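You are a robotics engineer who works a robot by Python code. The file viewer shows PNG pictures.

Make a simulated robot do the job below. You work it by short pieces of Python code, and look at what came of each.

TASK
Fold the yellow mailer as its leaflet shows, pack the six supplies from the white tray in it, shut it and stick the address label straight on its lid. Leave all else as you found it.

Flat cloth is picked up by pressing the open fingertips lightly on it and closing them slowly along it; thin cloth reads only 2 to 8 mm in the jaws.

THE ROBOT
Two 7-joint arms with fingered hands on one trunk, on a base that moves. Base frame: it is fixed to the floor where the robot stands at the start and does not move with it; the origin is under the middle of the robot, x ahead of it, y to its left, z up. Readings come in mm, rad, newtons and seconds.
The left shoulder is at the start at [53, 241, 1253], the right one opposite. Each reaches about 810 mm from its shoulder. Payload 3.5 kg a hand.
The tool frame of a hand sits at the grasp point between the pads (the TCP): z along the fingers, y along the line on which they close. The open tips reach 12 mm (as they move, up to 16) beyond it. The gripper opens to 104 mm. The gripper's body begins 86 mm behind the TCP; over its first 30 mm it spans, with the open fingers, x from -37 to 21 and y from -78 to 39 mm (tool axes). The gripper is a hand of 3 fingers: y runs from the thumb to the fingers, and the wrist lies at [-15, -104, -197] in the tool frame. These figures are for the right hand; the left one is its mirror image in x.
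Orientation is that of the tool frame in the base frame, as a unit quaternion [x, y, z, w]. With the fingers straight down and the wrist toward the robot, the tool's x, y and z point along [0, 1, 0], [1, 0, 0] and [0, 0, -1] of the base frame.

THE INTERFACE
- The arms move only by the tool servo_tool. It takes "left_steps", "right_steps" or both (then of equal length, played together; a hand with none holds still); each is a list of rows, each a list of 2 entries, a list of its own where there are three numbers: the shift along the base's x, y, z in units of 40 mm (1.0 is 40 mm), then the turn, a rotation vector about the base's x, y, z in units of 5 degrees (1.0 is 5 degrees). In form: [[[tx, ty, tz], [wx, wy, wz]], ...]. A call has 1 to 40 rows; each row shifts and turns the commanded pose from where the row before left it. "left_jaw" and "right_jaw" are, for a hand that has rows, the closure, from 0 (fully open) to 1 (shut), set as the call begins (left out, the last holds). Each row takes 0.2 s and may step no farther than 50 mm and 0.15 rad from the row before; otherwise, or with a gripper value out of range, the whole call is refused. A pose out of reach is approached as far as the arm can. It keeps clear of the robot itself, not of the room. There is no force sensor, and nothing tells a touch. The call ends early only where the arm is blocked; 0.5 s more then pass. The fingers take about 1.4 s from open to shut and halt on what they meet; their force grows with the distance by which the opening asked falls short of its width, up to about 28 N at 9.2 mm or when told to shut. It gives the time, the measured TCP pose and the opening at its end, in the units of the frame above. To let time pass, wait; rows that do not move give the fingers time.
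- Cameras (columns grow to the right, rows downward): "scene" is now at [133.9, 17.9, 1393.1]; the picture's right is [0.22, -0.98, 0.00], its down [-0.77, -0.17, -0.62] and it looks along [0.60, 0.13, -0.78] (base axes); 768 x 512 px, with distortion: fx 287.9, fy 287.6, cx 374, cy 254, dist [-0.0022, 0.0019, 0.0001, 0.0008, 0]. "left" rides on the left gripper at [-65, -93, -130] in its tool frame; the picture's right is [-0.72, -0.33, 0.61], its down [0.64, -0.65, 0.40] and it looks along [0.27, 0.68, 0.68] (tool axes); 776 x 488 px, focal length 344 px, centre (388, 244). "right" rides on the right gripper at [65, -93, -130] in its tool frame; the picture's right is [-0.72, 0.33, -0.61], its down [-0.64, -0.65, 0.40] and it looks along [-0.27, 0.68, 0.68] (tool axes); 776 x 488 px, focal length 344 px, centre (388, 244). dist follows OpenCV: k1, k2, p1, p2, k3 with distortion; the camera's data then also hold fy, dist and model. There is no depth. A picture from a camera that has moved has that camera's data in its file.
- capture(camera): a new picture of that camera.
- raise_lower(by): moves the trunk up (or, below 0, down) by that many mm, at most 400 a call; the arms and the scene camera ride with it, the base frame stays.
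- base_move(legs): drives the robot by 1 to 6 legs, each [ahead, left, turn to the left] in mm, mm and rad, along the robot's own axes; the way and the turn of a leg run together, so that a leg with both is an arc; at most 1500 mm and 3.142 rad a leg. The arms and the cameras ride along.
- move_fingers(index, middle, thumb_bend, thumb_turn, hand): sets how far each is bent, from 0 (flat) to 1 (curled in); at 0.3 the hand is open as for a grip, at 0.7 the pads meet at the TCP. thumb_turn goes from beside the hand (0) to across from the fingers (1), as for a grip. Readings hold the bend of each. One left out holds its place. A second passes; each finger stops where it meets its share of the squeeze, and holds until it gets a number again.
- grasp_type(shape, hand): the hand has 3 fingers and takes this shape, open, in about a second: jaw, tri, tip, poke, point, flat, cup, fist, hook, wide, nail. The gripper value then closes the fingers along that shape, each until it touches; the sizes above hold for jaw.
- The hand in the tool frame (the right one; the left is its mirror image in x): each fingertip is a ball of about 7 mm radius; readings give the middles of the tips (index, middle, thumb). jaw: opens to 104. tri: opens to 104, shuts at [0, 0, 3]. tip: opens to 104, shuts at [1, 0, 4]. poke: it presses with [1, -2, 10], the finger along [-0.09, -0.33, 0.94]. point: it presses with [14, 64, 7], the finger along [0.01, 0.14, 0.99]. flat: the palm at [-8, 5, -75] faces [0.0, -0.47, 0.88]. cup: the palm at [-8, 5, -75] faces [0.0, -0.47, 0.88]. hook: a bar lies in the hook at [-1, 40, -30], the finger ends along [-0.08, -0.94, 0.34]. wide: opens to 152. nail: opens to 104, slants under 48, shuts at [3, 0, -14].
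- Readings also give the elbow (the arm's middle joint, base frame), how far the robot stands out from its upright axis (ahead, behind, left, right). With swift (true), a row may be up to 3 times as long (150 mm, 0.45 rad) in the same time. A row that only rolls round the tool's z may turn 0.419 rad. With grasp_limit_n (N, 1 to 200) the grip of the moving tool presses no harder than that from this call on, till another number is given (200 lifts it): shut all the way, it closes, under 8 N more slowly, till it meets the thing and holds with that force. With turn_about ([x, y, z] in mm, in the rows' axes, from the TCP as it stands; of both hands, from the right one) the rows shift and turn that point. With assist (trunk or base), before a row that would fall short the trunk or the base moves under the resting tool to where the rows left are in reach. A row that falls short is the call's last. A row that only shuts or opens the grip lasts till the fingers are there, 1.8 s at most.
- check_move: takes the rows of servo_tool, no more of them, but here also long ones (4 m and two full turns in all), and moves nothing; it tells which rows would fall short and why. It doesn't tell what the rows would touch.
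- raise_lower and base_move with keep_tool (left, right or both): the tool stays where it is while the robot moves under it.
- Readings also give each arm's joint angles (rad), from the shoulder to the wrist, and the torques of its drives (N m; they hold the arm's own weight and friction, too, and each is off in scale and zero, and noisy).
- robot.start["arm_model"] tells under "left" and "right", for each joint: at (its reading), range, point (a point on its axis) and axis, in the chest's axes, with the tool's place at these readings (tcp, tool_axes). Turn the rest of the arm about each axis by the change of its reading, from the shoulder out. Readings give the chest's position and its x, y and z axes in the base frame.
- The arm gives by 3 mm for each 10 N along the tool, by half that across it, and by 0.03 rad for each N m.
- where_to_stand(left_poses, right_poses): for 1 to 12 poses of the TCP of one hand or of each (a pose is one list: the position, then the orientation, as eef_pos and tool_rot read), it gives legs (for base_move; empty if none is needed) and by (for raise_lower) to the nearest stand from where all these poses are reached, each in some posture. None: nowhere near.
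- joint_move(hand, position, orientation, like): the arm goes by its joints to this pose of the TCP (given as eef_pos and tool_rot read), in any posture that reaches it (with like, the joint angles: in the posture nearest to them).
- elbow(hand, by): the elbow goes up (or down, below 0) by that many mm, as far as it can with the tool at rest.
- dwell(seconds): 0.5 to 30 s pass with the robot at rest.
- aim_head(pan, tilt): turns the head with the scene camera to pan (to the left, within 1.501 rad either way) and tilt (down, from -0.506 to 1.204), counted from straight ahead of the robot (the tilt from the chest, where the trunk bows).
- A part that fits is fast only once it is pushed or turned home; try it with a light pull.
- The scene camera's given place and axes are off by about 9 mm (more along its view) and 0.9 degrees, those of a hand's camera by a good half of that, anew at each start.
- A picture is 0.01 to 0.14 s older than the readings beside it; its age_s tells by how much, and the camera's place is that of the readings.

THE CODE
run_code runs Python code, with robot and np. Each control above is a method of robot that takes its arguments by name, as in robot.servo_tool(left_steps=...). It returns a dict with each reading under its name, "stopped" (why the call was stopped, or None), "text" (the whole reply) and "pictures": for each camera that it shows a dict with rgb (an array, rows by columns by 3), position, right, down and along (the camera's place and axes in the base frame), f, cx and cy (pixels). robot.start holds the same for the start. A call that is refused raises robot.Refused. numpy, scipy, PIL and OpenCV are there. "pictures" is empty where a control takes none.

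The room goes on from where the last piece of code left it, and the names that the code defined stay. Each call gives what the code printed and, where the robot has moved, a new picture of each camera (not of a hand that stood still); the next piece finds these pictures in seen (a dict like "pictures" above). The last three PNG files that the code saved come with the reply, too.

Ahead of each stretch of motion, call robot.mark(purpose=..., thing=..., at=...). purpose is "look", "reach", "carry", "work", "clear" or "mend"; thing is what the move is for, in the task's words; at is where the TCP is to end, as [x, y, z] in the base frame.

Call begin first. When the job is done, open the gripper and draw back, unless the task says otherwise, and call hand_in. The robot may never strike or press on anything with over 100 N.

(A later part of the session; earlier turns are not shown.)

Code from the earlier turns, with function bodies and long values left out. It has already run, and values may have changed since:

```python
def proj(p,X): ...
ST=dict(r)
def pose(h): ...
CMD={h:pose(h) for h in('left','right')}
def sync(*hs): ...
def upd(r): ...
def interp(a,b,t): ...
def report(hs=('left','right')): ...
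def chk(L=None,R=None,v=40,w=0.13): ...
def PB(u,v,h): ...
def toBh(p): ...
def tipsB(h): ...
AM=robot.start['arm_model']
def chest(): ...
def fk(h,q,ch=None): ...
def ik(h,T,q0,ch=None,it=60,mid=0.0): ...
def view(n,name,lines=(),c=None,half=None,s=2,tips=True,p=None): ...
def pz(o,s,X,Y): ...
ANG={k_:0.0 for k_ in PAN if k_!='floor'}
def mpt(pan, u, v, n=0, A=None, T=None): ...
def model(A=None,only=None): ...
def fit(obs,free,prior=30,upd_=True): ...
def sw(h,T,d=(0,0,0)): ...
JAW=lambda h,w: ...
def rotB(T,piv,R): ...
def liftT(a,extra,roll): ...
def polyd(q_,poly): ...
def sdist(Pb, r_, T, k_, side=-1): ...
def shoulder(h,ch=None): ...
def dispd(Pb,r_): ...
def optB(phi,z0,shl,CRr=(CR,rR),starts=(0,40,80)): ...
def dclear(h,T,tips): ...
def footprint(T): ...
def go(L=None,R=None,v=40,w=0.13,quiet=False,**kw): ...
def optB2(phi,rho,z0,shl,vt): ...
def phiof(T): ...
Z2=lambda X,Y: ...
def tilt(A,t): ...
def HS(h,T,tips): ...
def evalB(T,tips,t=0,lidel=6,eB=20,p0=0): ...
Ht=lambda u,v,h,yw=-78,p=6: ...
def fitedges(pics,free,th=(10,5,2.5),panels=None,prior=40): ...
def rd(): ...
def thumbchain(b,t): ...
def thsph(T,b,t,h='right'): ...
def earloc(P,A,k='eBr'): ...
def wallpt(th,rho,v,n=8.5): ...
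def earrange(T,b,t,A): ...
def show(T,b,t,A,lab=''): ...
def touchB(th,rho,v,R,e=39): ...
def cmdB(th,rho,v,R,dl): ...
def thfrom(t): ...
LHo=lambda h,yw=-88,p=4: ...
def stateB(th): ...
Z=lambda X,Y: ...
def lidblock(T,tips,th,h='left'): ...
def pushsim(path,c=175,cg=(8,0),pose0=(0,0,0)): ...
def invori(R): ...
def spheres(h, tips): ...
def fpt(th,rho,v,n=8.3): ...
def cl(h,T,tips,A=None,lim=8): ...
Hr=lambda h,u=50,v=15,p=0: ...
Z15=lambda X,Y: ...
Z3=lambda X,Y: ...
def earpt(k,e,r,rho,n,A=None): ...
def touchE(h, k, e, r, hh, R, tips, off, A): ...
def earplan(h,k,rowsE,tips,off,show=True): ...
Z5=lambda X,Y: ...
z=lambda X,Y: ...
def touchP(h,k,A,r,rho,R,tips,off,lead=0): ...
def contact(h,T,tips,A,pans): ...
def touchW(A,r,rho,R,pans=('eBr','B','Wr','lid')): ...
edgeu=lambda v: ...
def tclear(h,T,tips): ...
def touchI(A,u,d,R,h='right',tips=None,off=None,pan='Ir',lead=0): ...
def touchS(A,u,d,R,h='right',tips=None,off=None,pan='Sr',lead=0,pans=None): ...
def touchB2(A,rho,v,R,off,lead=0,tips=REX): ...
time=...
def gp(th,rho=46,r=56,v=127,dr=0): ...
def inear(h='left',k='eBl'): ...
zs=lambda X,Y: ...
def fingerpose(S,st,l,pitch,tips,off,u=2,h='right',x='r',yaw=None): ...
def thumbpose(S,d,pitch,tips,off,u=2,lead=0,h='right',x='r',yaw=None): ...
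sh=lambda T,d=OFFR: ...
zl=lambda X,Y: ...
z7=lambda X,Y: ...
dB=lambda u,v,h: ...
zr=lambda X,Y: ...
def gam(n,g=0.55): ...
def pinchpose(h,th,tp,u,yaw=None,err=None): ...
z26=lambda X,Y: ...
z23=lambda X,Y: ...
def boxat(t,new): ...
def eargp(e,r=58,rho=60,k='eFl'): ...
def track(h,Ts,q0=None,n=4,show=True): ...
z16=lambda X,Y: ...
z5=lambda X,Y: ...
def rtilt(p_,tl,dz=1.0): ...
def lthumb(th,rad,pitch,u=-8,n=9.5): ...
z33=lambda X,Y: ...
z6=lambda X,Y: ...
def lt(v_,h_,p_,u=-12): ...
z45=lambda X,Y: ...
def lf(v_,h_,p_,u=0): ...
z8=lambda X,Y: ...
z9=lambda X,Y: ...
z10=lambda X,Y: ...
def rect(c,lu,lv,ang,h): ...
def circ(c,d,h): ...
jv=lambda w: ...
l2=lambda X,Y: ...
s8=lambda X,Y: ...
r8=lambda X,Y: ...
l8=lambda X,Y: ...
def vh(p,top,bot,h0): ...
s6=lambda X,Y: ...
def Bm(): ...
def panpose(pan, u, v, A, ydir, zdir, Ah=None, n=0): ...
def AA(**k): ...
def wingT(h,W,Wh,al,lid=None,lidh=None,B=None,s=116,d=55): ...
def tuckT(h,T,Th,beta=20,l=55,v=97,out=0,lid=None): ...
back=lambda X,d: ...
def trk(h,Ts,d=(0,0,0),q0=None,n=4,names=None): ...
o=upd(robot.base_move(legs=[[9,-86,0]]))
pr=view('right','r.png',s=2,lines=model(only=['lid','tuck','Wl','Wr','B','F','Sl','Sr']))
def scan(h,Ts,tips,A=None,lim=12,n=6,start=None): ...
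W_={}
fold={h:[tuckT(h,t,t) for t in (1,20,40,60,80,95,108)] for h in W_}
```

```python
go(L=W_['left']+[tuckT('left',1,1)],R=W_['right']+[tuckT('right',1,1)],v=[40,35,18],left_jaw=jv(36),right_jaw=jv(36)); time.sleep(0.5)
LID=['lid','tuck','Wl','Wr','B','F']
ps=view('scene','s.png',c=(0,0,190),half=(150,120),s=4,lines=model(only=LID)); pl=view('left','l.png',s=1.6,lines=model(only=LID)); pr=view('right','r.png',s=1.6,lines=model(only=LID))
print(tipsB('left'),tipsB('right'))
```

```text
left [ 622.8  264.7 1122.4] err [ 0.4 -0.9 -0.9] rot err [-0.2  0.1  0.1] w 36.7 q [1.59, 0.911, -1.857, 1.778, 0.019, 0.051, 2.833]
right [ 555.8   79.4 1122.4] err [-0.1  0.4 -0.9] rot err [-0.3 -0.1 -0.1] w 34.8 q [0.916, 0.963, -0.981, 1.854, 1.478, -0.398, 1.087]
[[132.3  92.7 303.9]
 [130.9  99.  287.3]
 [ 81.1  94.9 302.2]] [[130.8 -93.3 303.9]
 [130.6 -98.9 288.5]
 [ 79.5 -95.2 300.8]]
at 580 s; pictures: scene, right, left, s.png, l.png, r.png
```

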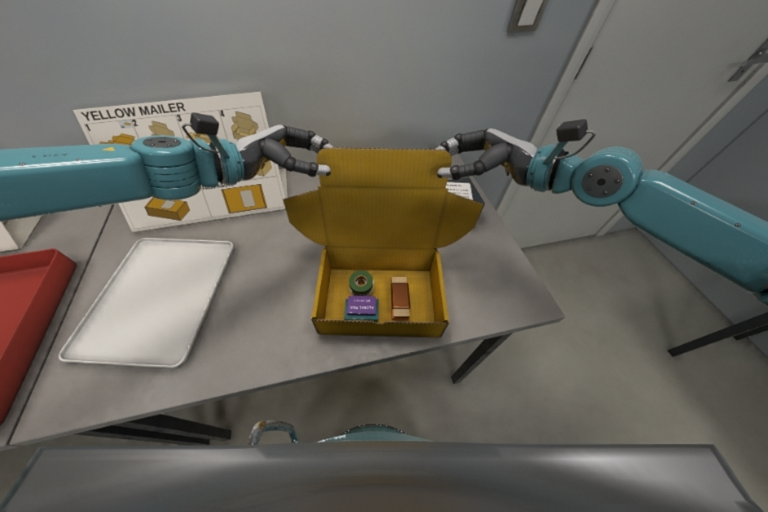

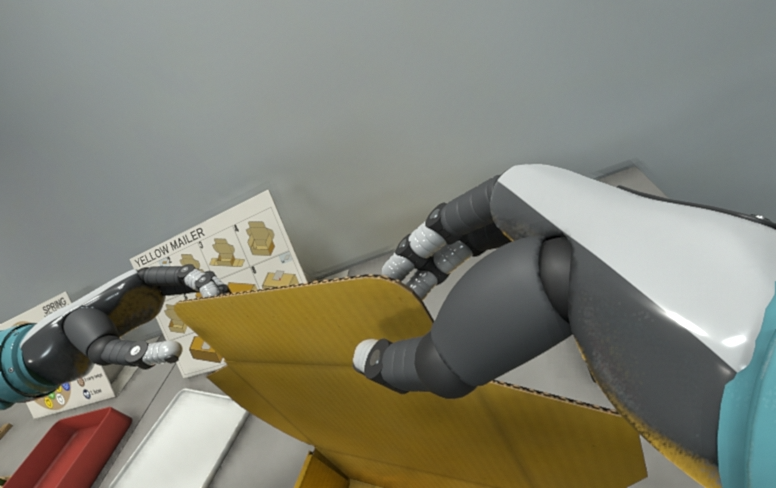

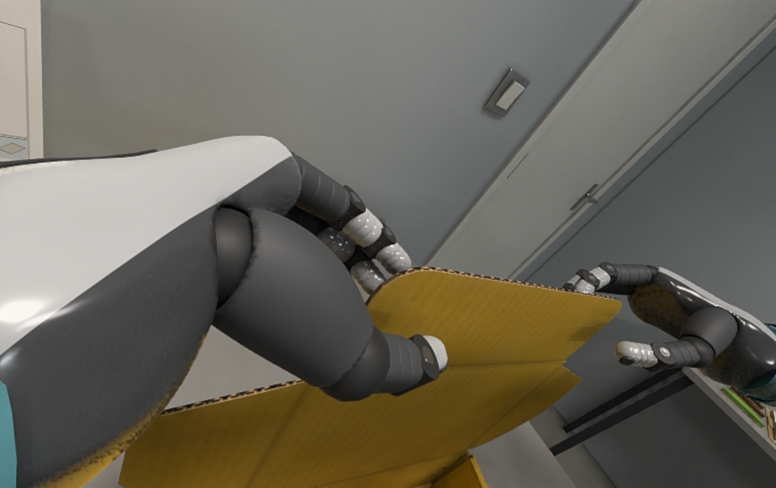

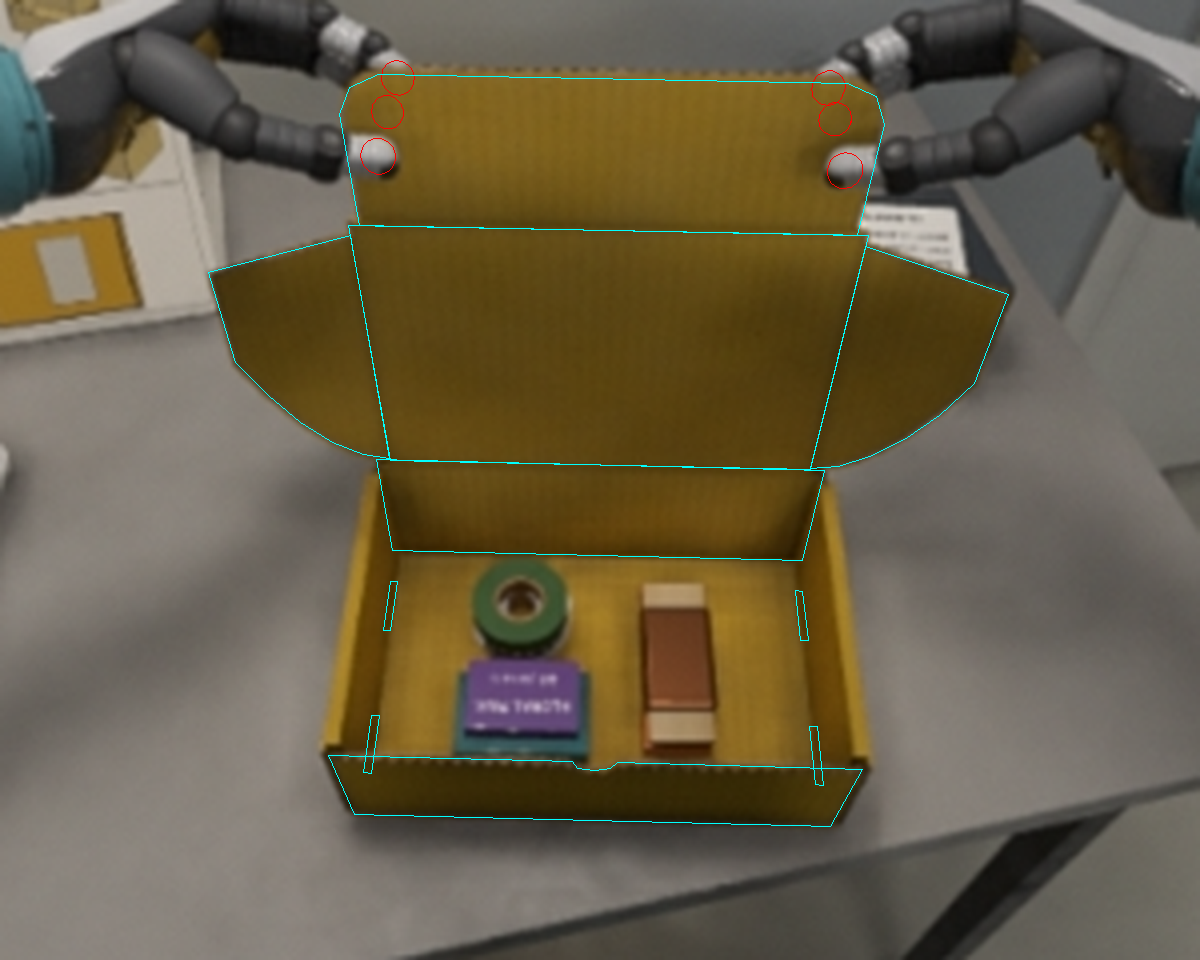

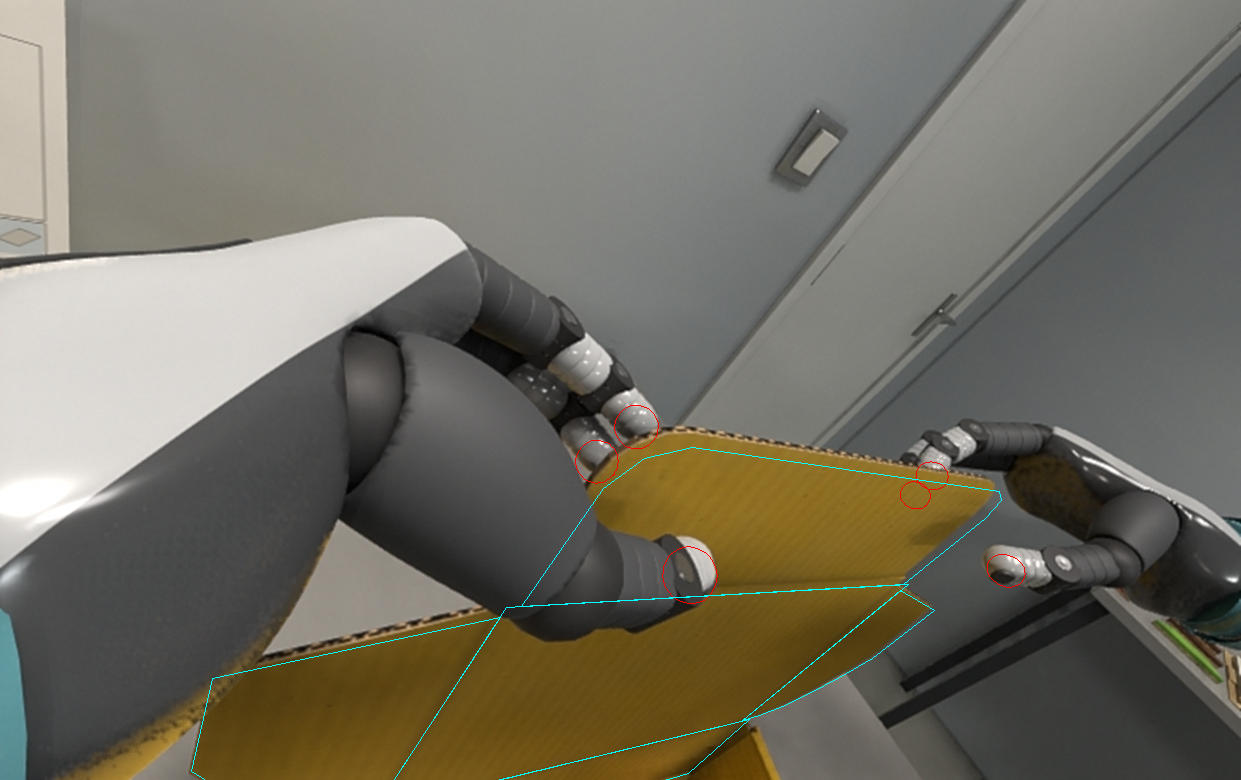

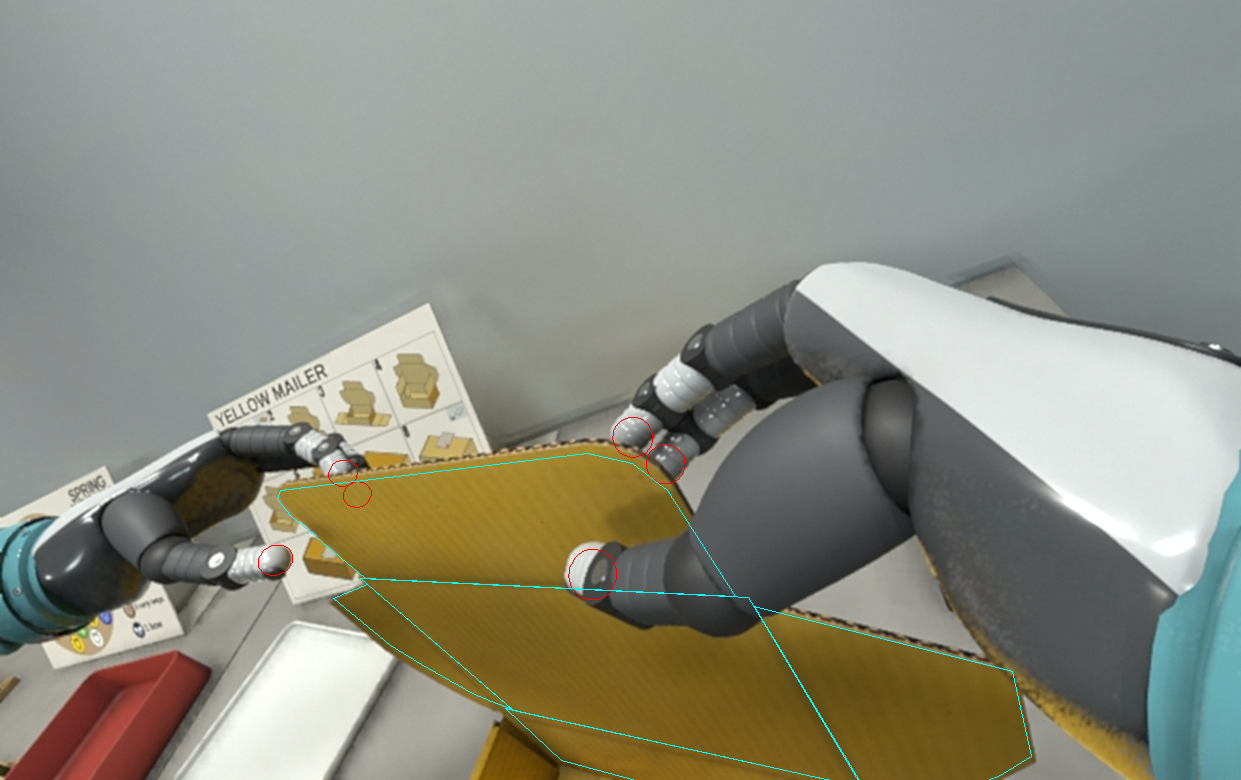

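```python
def grip2(val,lim=200,valr=None):
    z=[[[0,0,0],[0,0,0]]]
    o=upd(robot.servo_tool(left_steps=z,right_steps=z,left_jaw=val,right_jaw=val if valr is None else valr,grasp_limit_n=lim)); print(o['left_width'],o['left_bend'],o['right_width'],o['right_bend'],o['stopped']); return o
grip2(1.0)
robot.mark(purpose='work',thing='tuck flap of the lid',at=[float(x) for x in tuckT('left',108,108)[0]])
seq=[(8,22),(20,42),(32,52)]
P_={h:[tuckT(h,a,b) for a,b in seq] for h in('left','right')}
o=chk(L=P_['left'],R=P_['right']); assert 'every row' in o['text']
go(L=P_['left'],R=P_['right'],v=10,w=0.1); time.sleep(0.5)
A1=AA(tuck=32)
ps=view('scene','s.png',c=(0,0,190),half=(150,120),s=4,lines=model(A1,only=LID)); pl=view('left','l.png',s=1.6,lines=model(A1,only=LID)); pr=view('right','r.png',s=1.6,lines=model(A1,only=LID))
print(tipsB('left'),tipsB('right'),ST['left_width'],ST['right_width'])
```

```text
0.0 [0.71, 0.71, 0.69, 1.0] 0.0 [0.71, 0.71, 0.68, 1.0] None
every row is in reach
left fingertips at the last pose, as now bent (base frame): [[593.0, 272.0, 1123.0], [607.0, 273.0, 1113.0], [589.0, 276.0, 1111.0]]
right fingertips at the last pose, as now bent (base frame): [[529.0, 96.0, 1122.0], [537.0, 88.0, 1113.0], [524.0, 94.0, 1110.0]]
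left [ 595.3  276.1 1116.5] err [ 0.5  0.6 -0.2] rot err [0.  0.2 0.2] w 0.0 q [0.447, 0.665, -0.606, 1.738, -0.325, 0.374, 1.855]
right [ 528.2   89.2 1117. ] err [-0.2  0.4  0.3] rot err [ 0.2  0.1 -0.3] w 0.0 q [0.22, 0.419, -0.166, 1.806, 2.072, -0.574, -0.733]
[[ 78.3  93.6 302.8]
 [ 85.8 101.5 289. ]
 [ 70.7  96.8 292.7]] [[  76.9  -93.5  302.2]
 [  83.  -100.   289.6]
 [  68.8  -95.4  291.2]] 0.0 0.0
at 585 s; pictures: scene, right, left, s.png, l.png, r.png
```

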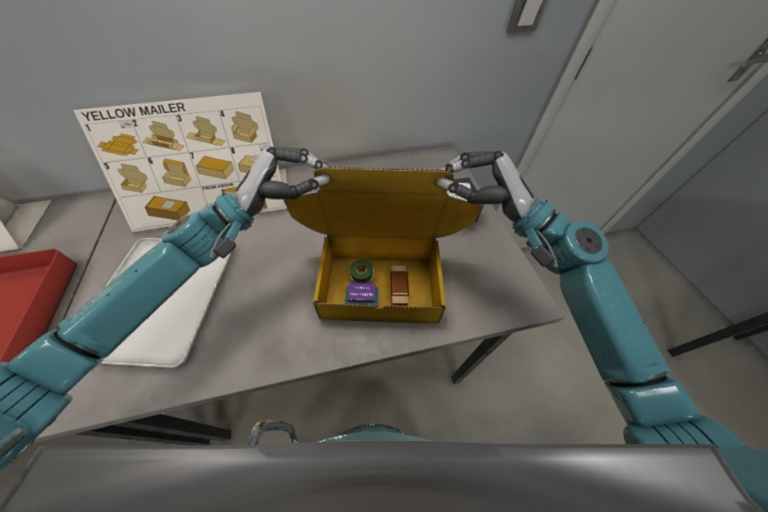

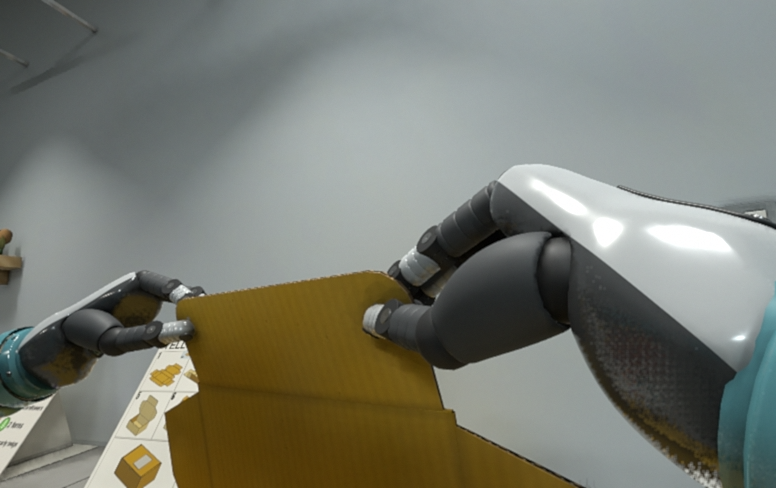

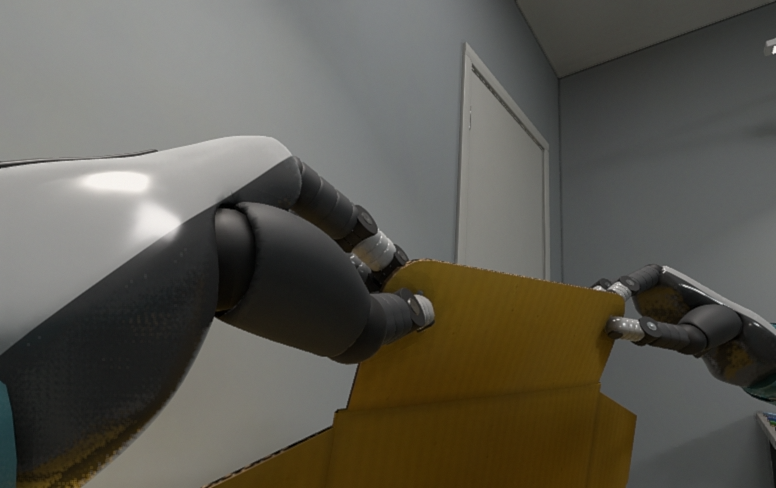

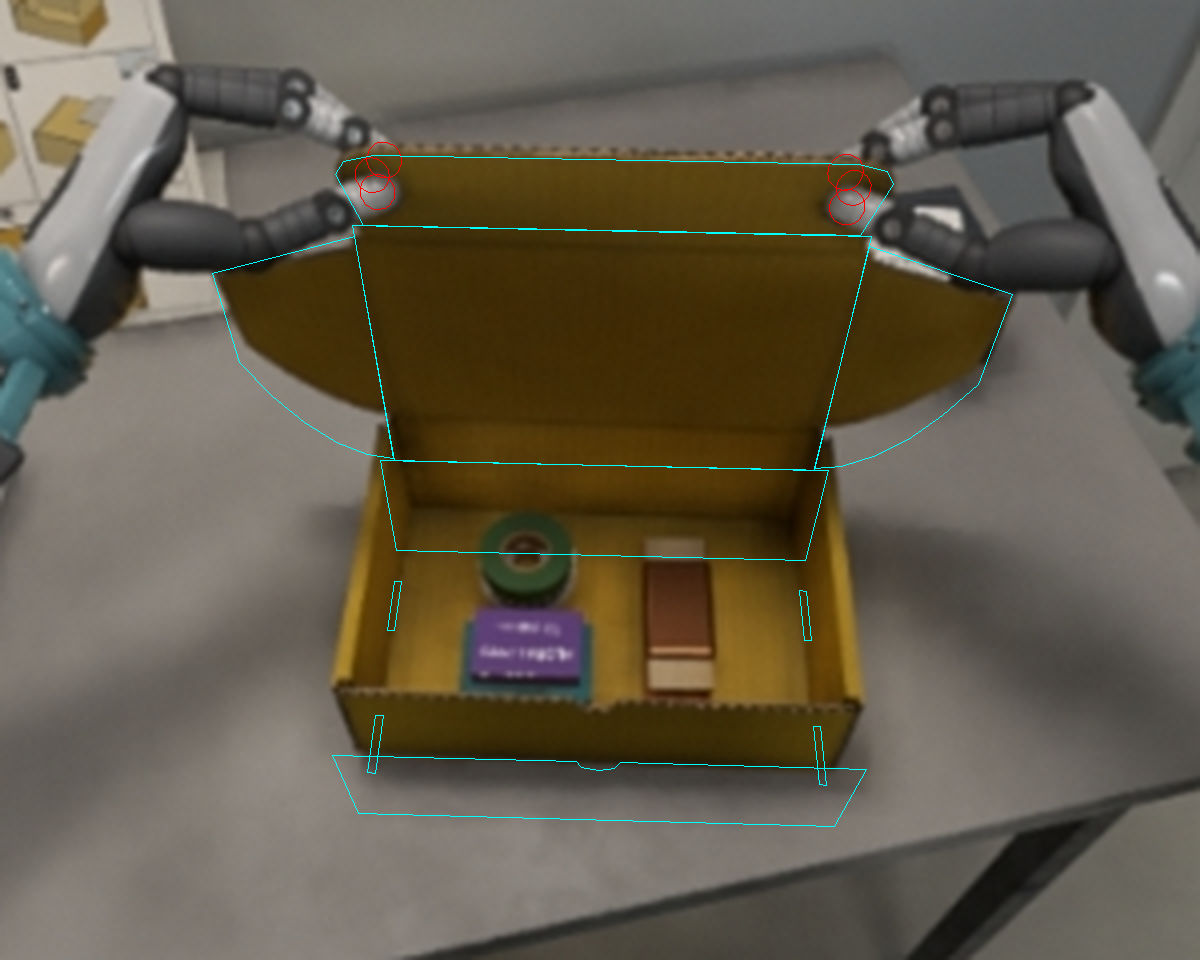

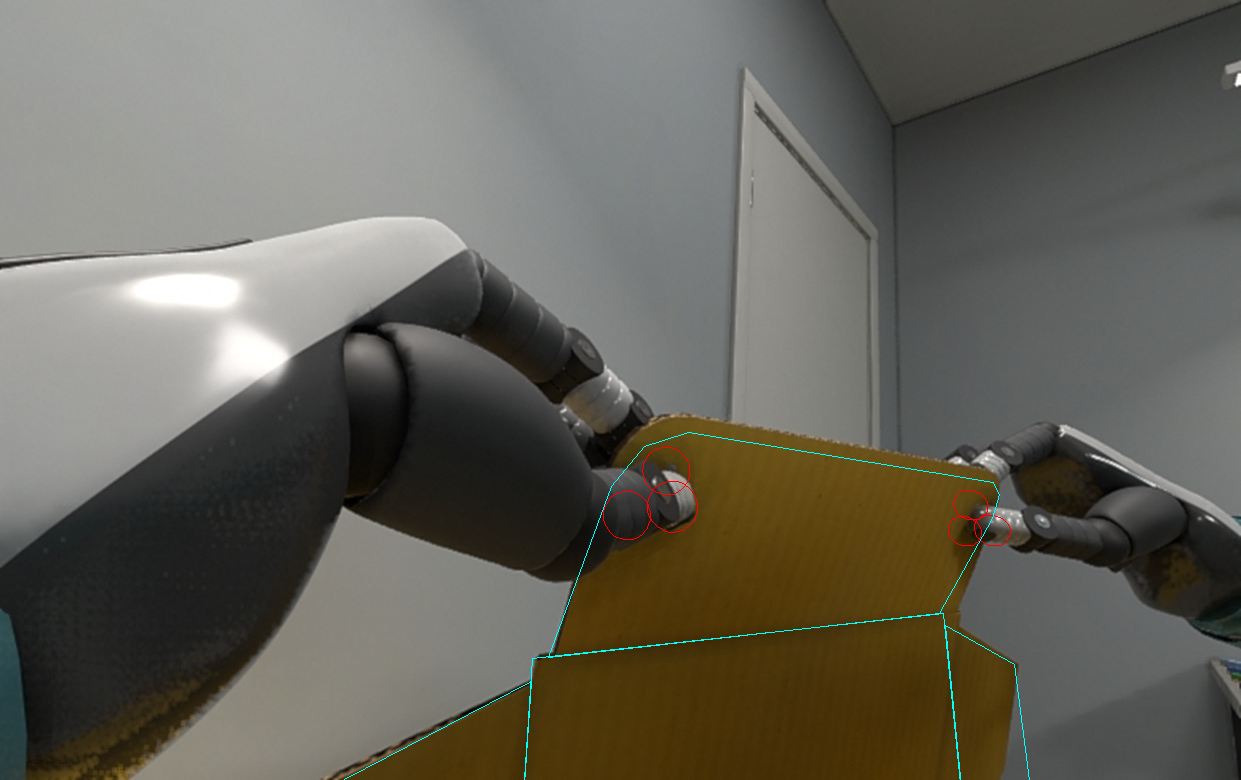

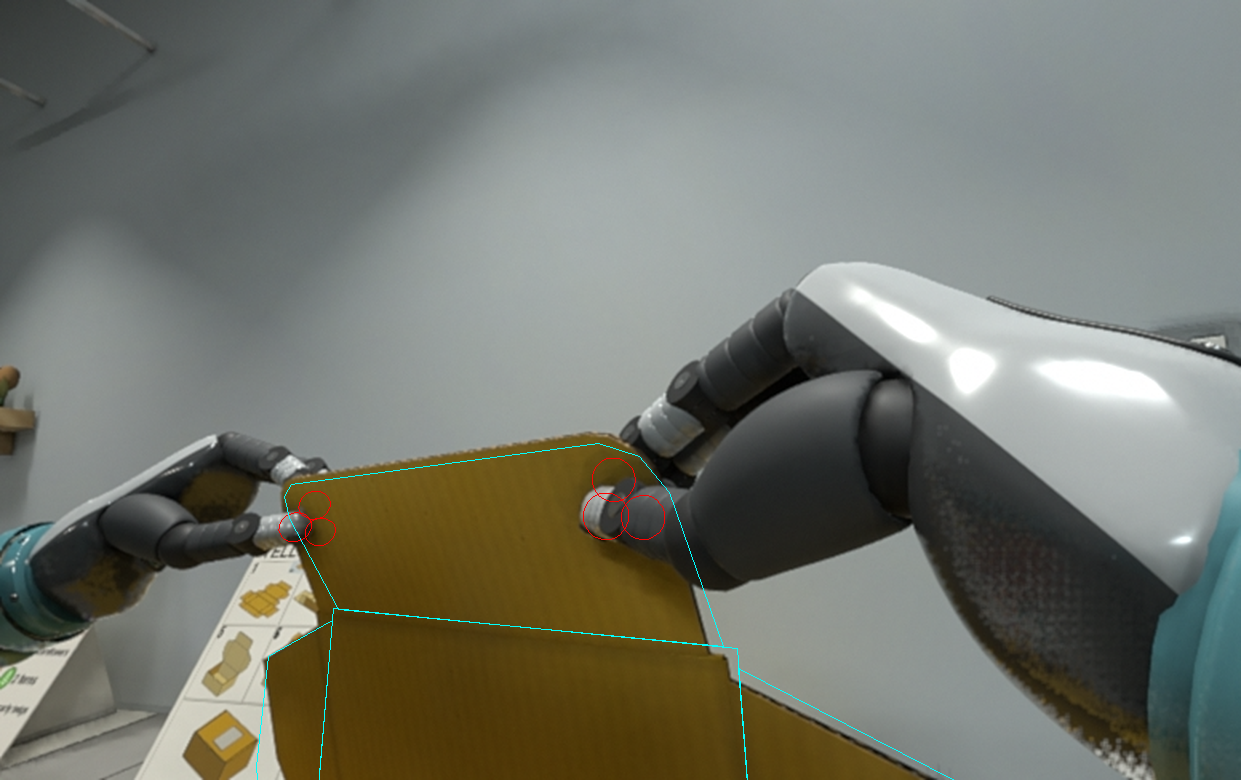

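```python
def vz(p,c,half,s):
    if len(c)==3: c=proj(p,PB(*c))
    o_=(int(c[0]-half[0]),int(c[1]-half[1])); return lambda X,Y:pz(o_,s,X,Y)
f4=vz(ps,(0,0,190),(150,120),4); l16=lambda X,Y:pz((0,0),1.6,X,Y)
obs=[(ps,f4(335,686),('F',-168,128)),(ps,f4(862,705),('F',-168,-128)),(ps,f4(357,750),('F',-85,128)),(ps,f4(835,765),('F',-85,-128)),(ps,f4(412,506),('B',85,122)),(ps,f4(795,518),('B',85,-122)),
(ps,f4(392,412),('lid',168,120)),(ps,f4(825,428),('lid',168,-120)),(ps,f4(216,277),('Wl',300,193.5)),(ps,f4(1010,298),('Wr',300,-193.5)),
(pl,l16(538,654),('lid',332,120)),(pl,l16(960,612),('lid',332,-120)),(pr,l16(728,658),('lid',332,-120)),(pr,l16(320,614),('lid',332,120)),(pl,l16(1017,664),('Wr',300,-193.5)),(pr,l16(266,660),('Wl',300,193.5))]
A0=dict(ANG)
fit(obs,['du','dv','yaw','B','lid','tp','dh'],prior=100)
print(mpt('lid',332,0).round(1),mpt('lid',168,0).round(1))
for h in('left','right'): print(toBh(pose(h)[0]))
for t in (15,20,25,30): print(t,mpt('tuck',332+55,0,A=AA(tuck=t)).round(1))
```

```text
{'du': 30.9, 'dv': 0.7, 'yaw': -0.2, 'B': 87.7, 'lid': 12.7, 'tp': 1.6, 'dh': 2.5} res [0.9 1.2 1.6 1.6 0.5 0.8 1.8 3.9 1.6 0.5 7.  2.5 2.2 1.8 0.4 3.4]
[ 95.9   0.4 246.3] [120.8   0.3  85.5]
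[ 77.18  99.81 294.8 ]
[ 76.65 -98.76 295.3 ]
15 [ 73.9   0.5 296.2]
20 [ 69.6   0.5 294.1]
25 [ 65.5   0.5 291.6]
30 [ 61.7   0.5 288.8]
at 585 s; pictures: none, as the robot has not moved
```

```python
ANG.update(tp=0.,dh=1.,B=86.,lid=2.5,du=31.,dv=0.,yaw=0.)
seq=[(50,55),(65,68),(80,82),(95,96),(108,108)]
P_={h:[tuckT(h,a,b,l=54) for a,b in seq] for h in('left','right')}
print([toBh(T[0]).round() for T in P_['left']])
o=chk(L=P_['left'],R=P_['right']); assert 'every row' in o['text']
go(L=P_['left'][:3],R=P_['right'][:3],v=8,w=0.1); time.sleep(0.5)
A1=AA(tuck=80)
ps=view('scene','s.png',c=(0,0,190),half=(150,120),s=4,lines=model(A1,only=LID)); pl=view('left','l.png',s=1.6,lines=model(A1,only=LID)); pr=view('right','r.png',s=1.6,lines=model(A1,only=LID))
print(tipsB('left'),tipsB('right'),ST['left_width'],ST['right_width'])
```

```text
[array([ 84.,  99., 283.]), array([ 76.,  99., 271.]), array([ 72.,  99., 257.]), array([ 71.,  99., 243.]), array([ 73.,  99., 231.])]
every row is in reach
left fingertips at the last pose, as now bent (base frame): [[584.0, 274.0, 1058.0], [601.0, 276.0, 1057.0], [589.0, 275.0, 1046.0]]
right fingertips at the last pose, as now bent (base frame): [[522.0, 99.0, 1057.0], [532.0, 88.0, 1055.0], [525.0, 95.0, 1044.0]]
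left [ 589.6  278.4 1080.8] err [-0.4  1.2  1.6] rot err [-0.   0.3  0.3] w 0.0 q [0.41, 0.367, -0.412, 1.311, -0.374, 1.037, 1.276]
right [ 522.4   92.1 1081.1] err [-1.2  1.5  1.9] rot err [ 0.1 -0.1  0.1] w 0.0 q [0.291, 0.119, 0.061, 1.382, 2.283, -1.21, -1.581]
[[ 67.7  93.8 266.5]
 [ 81.7 102.3 260.3]
 [ 69.1  98.3 253.8]] [[ 66.5 -90.6 266.1]
 [ 80.1 -98.8 258.7]
 [ 67.1 -95.3 252.9]] 0.0 0.0
at 589 s; pictures: scene, right, left, s.png, l.png, r.png
```

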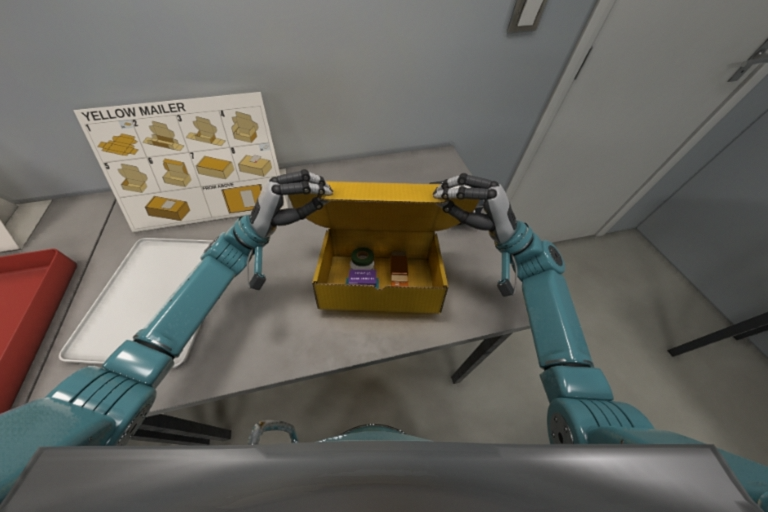

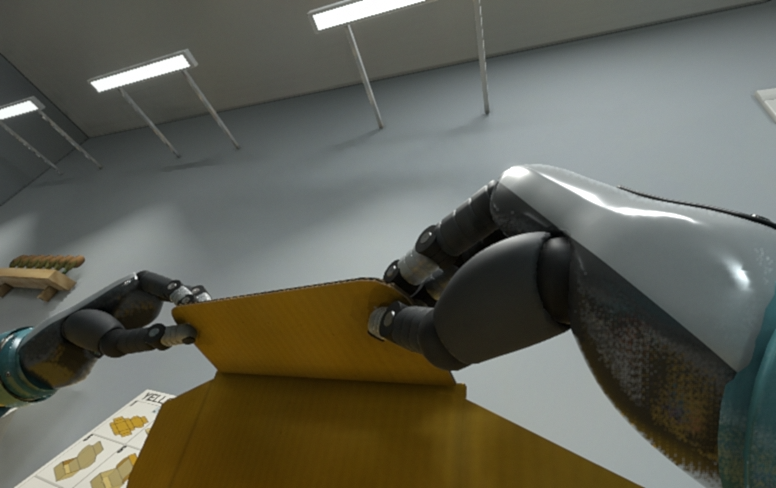

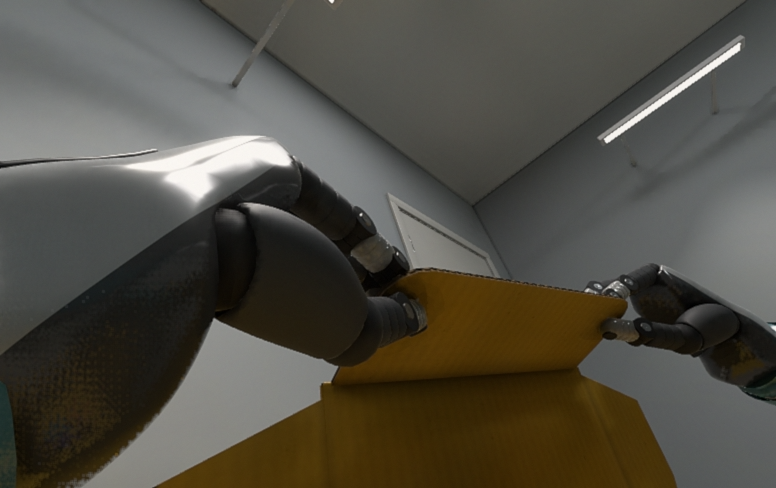

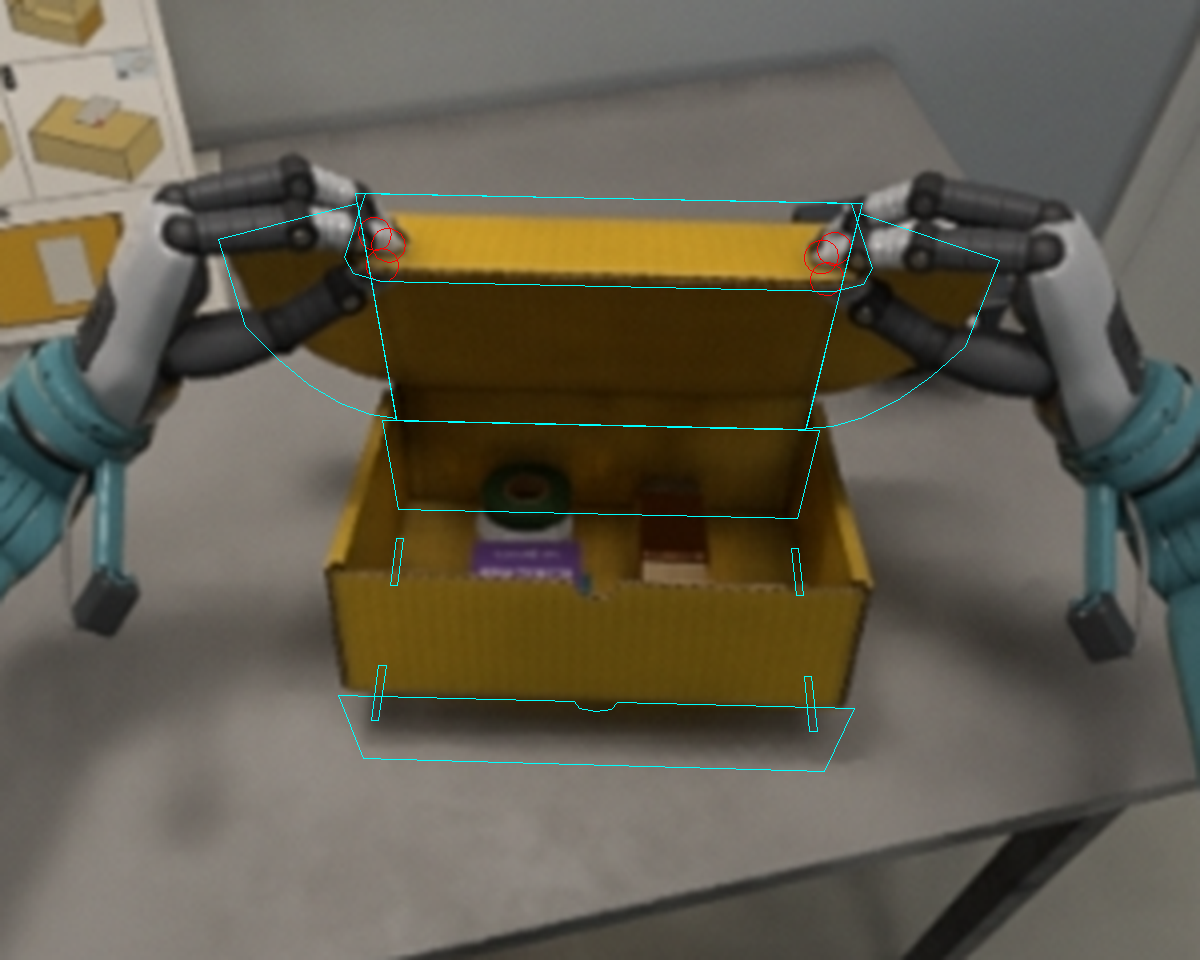

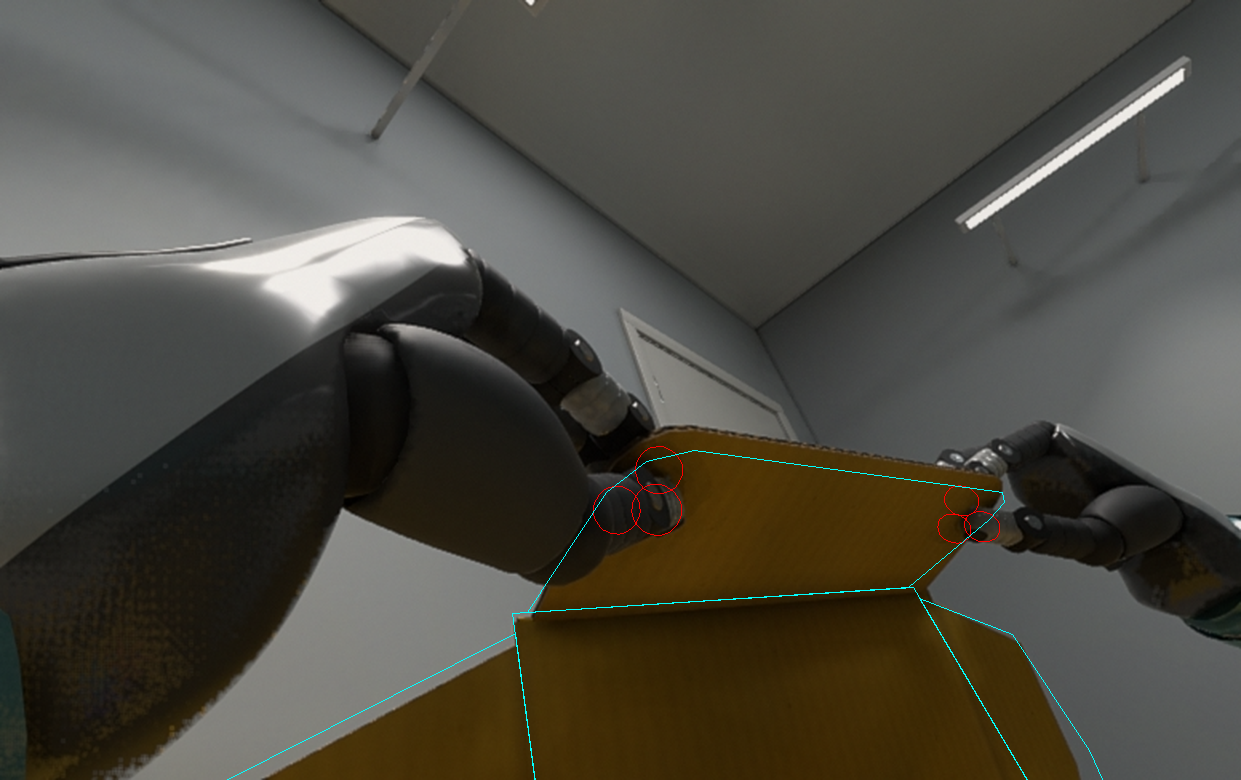

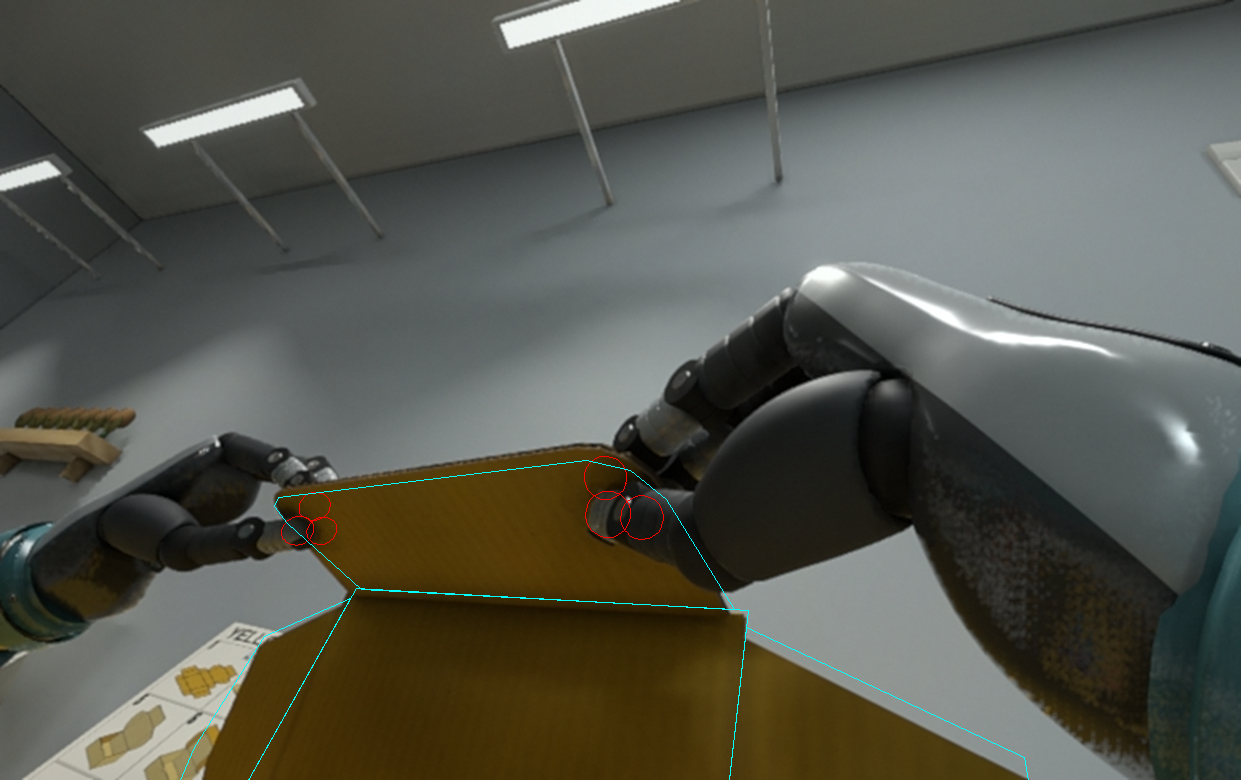

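```python
f4=vz(ps,(0,0,190),(150,120),4)
obs=[(ps,f4(331,570),('F',-168,128)),(ps,f4(868,587),('F',-168,-128)),(ps,f4(345,686),('F',-85,128)),(ps,f4(847,703),('F',-85,-128)),(ps,f4(412,500),('B',85,122)),(ps,f4(793,510),('B',85,-122)),
(ps,f4(397,382),('lid',168,120)),(ps,f4(818,392),('lid',168,-120)),(ps,f4(226,256),('Wl',300,193.5)),(ps,f4(600,219),('lid',332,0)),
(pl,l16(515,618),('lid',332,120)),(pl,l16(930,588),('lid',332,-120)),(pr,l16(745,615),('lid',332,-120)),(pr,l16(348,596),('lid',332,120)),(pl,l16(1018,640),('Wr',300,-193.5)),(pr,l16(258,645),('Wl',300,193.5))]
ANG.update(tp=20,lid=30)
fit(obs,['du','dv','yaw','B','lid','tp'],prior=100)
print(mpt('lid',332,0).round(1),mpt('lid',168,0).round(1),mpt('floor',-85,0).round(1))
for t in (55,65,75): print(t,mpt('tuck',332+53,0,A=AA(tuck=t)).round(1))
print(ST['left_joint torques'],ST['right_joint torques'])
view('scene','s.png',c=(0,0,190),half=(150,120),s=4,lines=model(AA(tuck=65),only=LID),p=ps)
```

```text
{'du': 38.9, 'dv': -0.2, 'yaw': -0.3, 'B': 93.9, 'lid': 22.6, 'tp': 18.1} res [0.9 0.7 1.9 2.  0.4 1.2 2.9 3.7 3.3 2.3 4.8 1.4 1.9 2.3 0.5 3.2]
[119.8  -0.7 242.6] [143.5  -0.8  81.7] [-37.1   0.2  54.3]
55 [ 72.8  -0.4 266.2]
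65 [ 69.4  -0.4 257.6]
75 [ 67.5  -0.4 248.7]
[13.22, 2.31, 2.41, 2.6, 0.08, 0.33, 0.26] [8.38, 1.91, 0.12, 3.8, -0.09, 0.28, -0.07]
at 589 s; pictures: s.png
```

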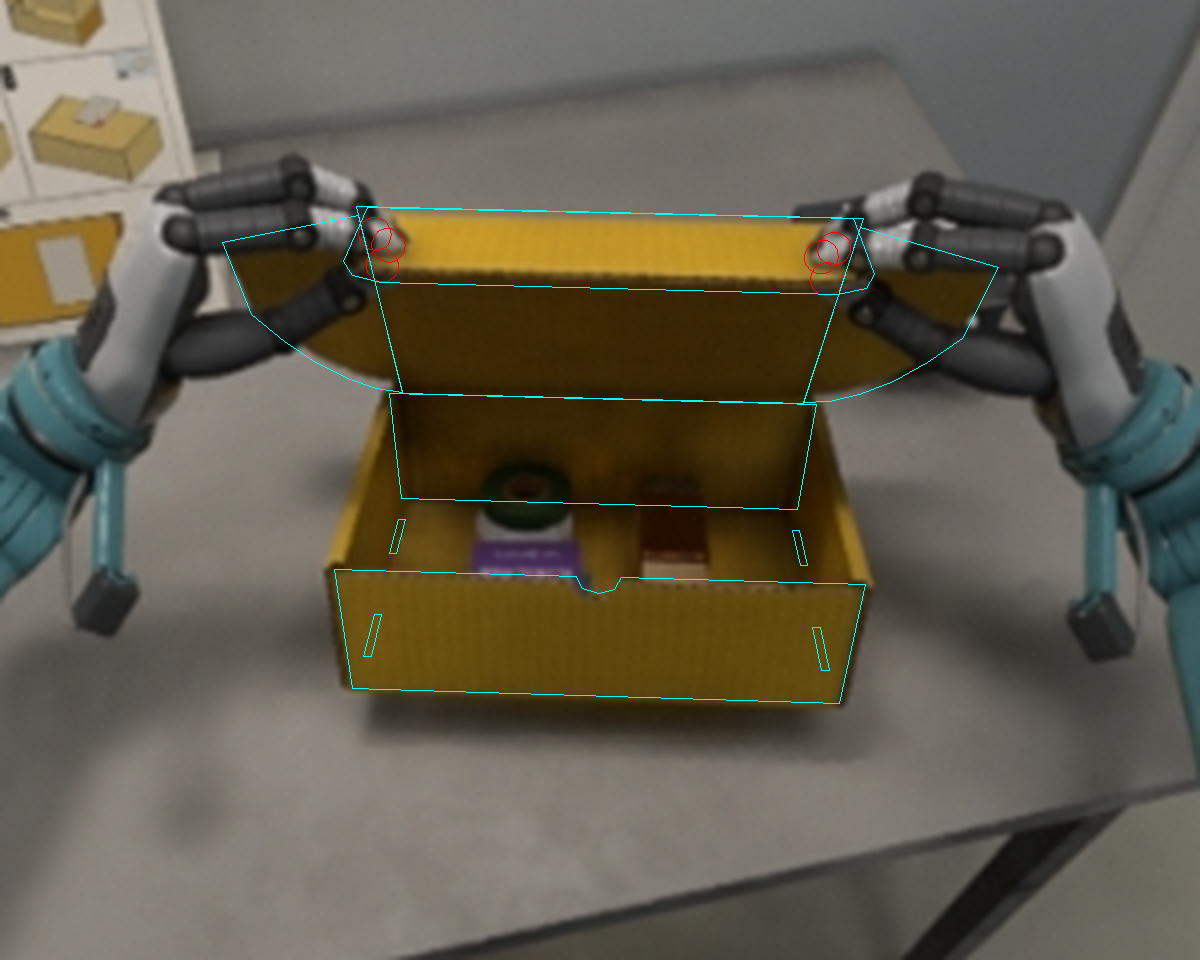

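```python
AT=dict(ANG); ANG.update(tp=0.,B=86.,lid=2.5,du=39.,dv=0.,yaw=0.)
def tuckP(h,u,hh,roll):
    T=tuckT(h,roll,roll); return (PB(u,99*(1 if h=='left' else -1),hh),T[1])
seq=[(69,253,100),(67,243,113),(68,232,124),(71,223,132)]
P_={h:[tuckP(h,*a) for a in seq] for h in('left','right')}
o=chk(L=P_['left'],R=P_['right']); assert 'every row' in o['text']
for h in P_: print([cl(h,T,JAW(h,2),dict(AT,tuck=t),15) for T,t in zip(P_[h],(70,82,94,105))])
go(L=P_['left'][:2],R=P_['right'][:2],v=8,w=0.1); time.sleep(0.5)
A1=dict(AT,tuck=82)
ps=view('scene','s.png',c=(0,0,190),half=(150,120),s=4,lines=model(A1,only=LID)); pr=view('right','r.png',s=1.6,lines=model(A1,only=LID))
```

```text
left hand would fall short: row 8, 9 (row 8: joint 6 at its end (1 is at the shoulder); short by 5.0 mm and 0.07 rad; the last pose is in reach with the trunk moved by -100.0 mm; with assist the robot looks for a place from which the rows are in reach)
right hand would fall short: row 9 (row 9: joint 6 at its end (1 is at the shoulder); short by 4.0 mm and 0.07 rad; the last pose is in reach with the trunk moved by -100.0 mm; with assist the robot looks for a place from which the rows are in reach)
left fingertips at the last pose, as now bent (base frame): [[581.0, 276.0, 1045.0], [595.0, 277.0, 1056.0], [594.0, 275.0, 1040.0]]
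right fingertips at the last pose, as now bent (base frame): [[519.0, 100.0, 1045.0], [529.0, 90.0, 1056.0], [529.0, 92.0, 1039.0]]
Traceback (most recent call last):
  File "code298", line 7, in <module>
    o=chk(L=P_['left'],R=P_['right']); assert 'every row' in o['text']
                                              ^^^^^^^^^^^^^^^^^^^^^^^^
AssertionError
at 591 s; pictures: scene
```

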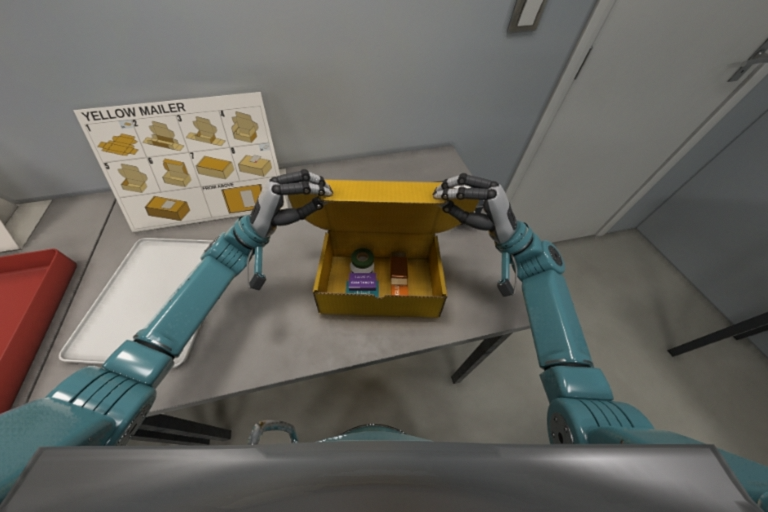

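```python
seq=[(69,253,98),(66,243,108),(67,232,115),(70,223,118)]
P_={h:[tuckP(h,*a) for a in seq] for h in('left','right')}
o=chk(L=P_['left'],R=P_['right']); assert 'every row' in o['text']
for h in P_: print([cl(h,T,JAW(h,2),dict(AT,tuck=t,tp=10,lid=18),15) for T,t in zip(P_[h],(70,82,94,105))])
go(L=P_['left'][:2],R=P_['right'][:2],v=2.5,w=0.06); time.sleep(0.5)
A1=dict(AT,tuck=82,tp=10,lid=16)
ps=view('scene','s.png',c=(0,0,190),half=(150,120),s=4,lines=model(A1,only=LID)); pr=view('right','r.png',s=1.6,lines=model(A1,only=LID))
```

```text
every row is in reach
left fingertips at the last pose, as now bent (base frame): [[581.0, 276.0, 1047.0], [596.0, 277.0, 1054.0], [591.0, 276.0, 1039.0]]
right fingertips at the last pose, as now bent (base frame): [[518.0, 101.0, 1046.0], [530.0, 90.0, 1054.0], [526.0, 93.0, 1038.0]]
[{'tuck': ('th3', -6.1)}, {'tuck': ('th3', -2.6)}, {'tuck': ('idx3', -2.5)}, {'tuck': ('mid3', -4.9)}]
[{'tuck': ('th3', -6.3)}, {'tuck': ('th3', -2.5)}, {'tuck': ('idx3', -2.8)}, {'lid': ('mid3', 14.1), 'tuck': ('mid3', -5.3)}]
left [ 584.1  280.9 1064.5] err [-0.4  1.8 -0.2] rot err [-0.1  0.3 -0. ] w 0.0 q [0.597, 0.232, -0.396, 0.859, -0.424, 1.571, 0.871]
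right [ 519.7   93.6 1064.7] err [1.6 1.1 0. ] rot err [ 0.3  0.2 -0.2] w 0.0 q [0.483, 0.093, 0.079, 0.979, 2.339, -1.653, -2.082]
at 593 s; pictures: scene, right, left, s.png, r.png
```

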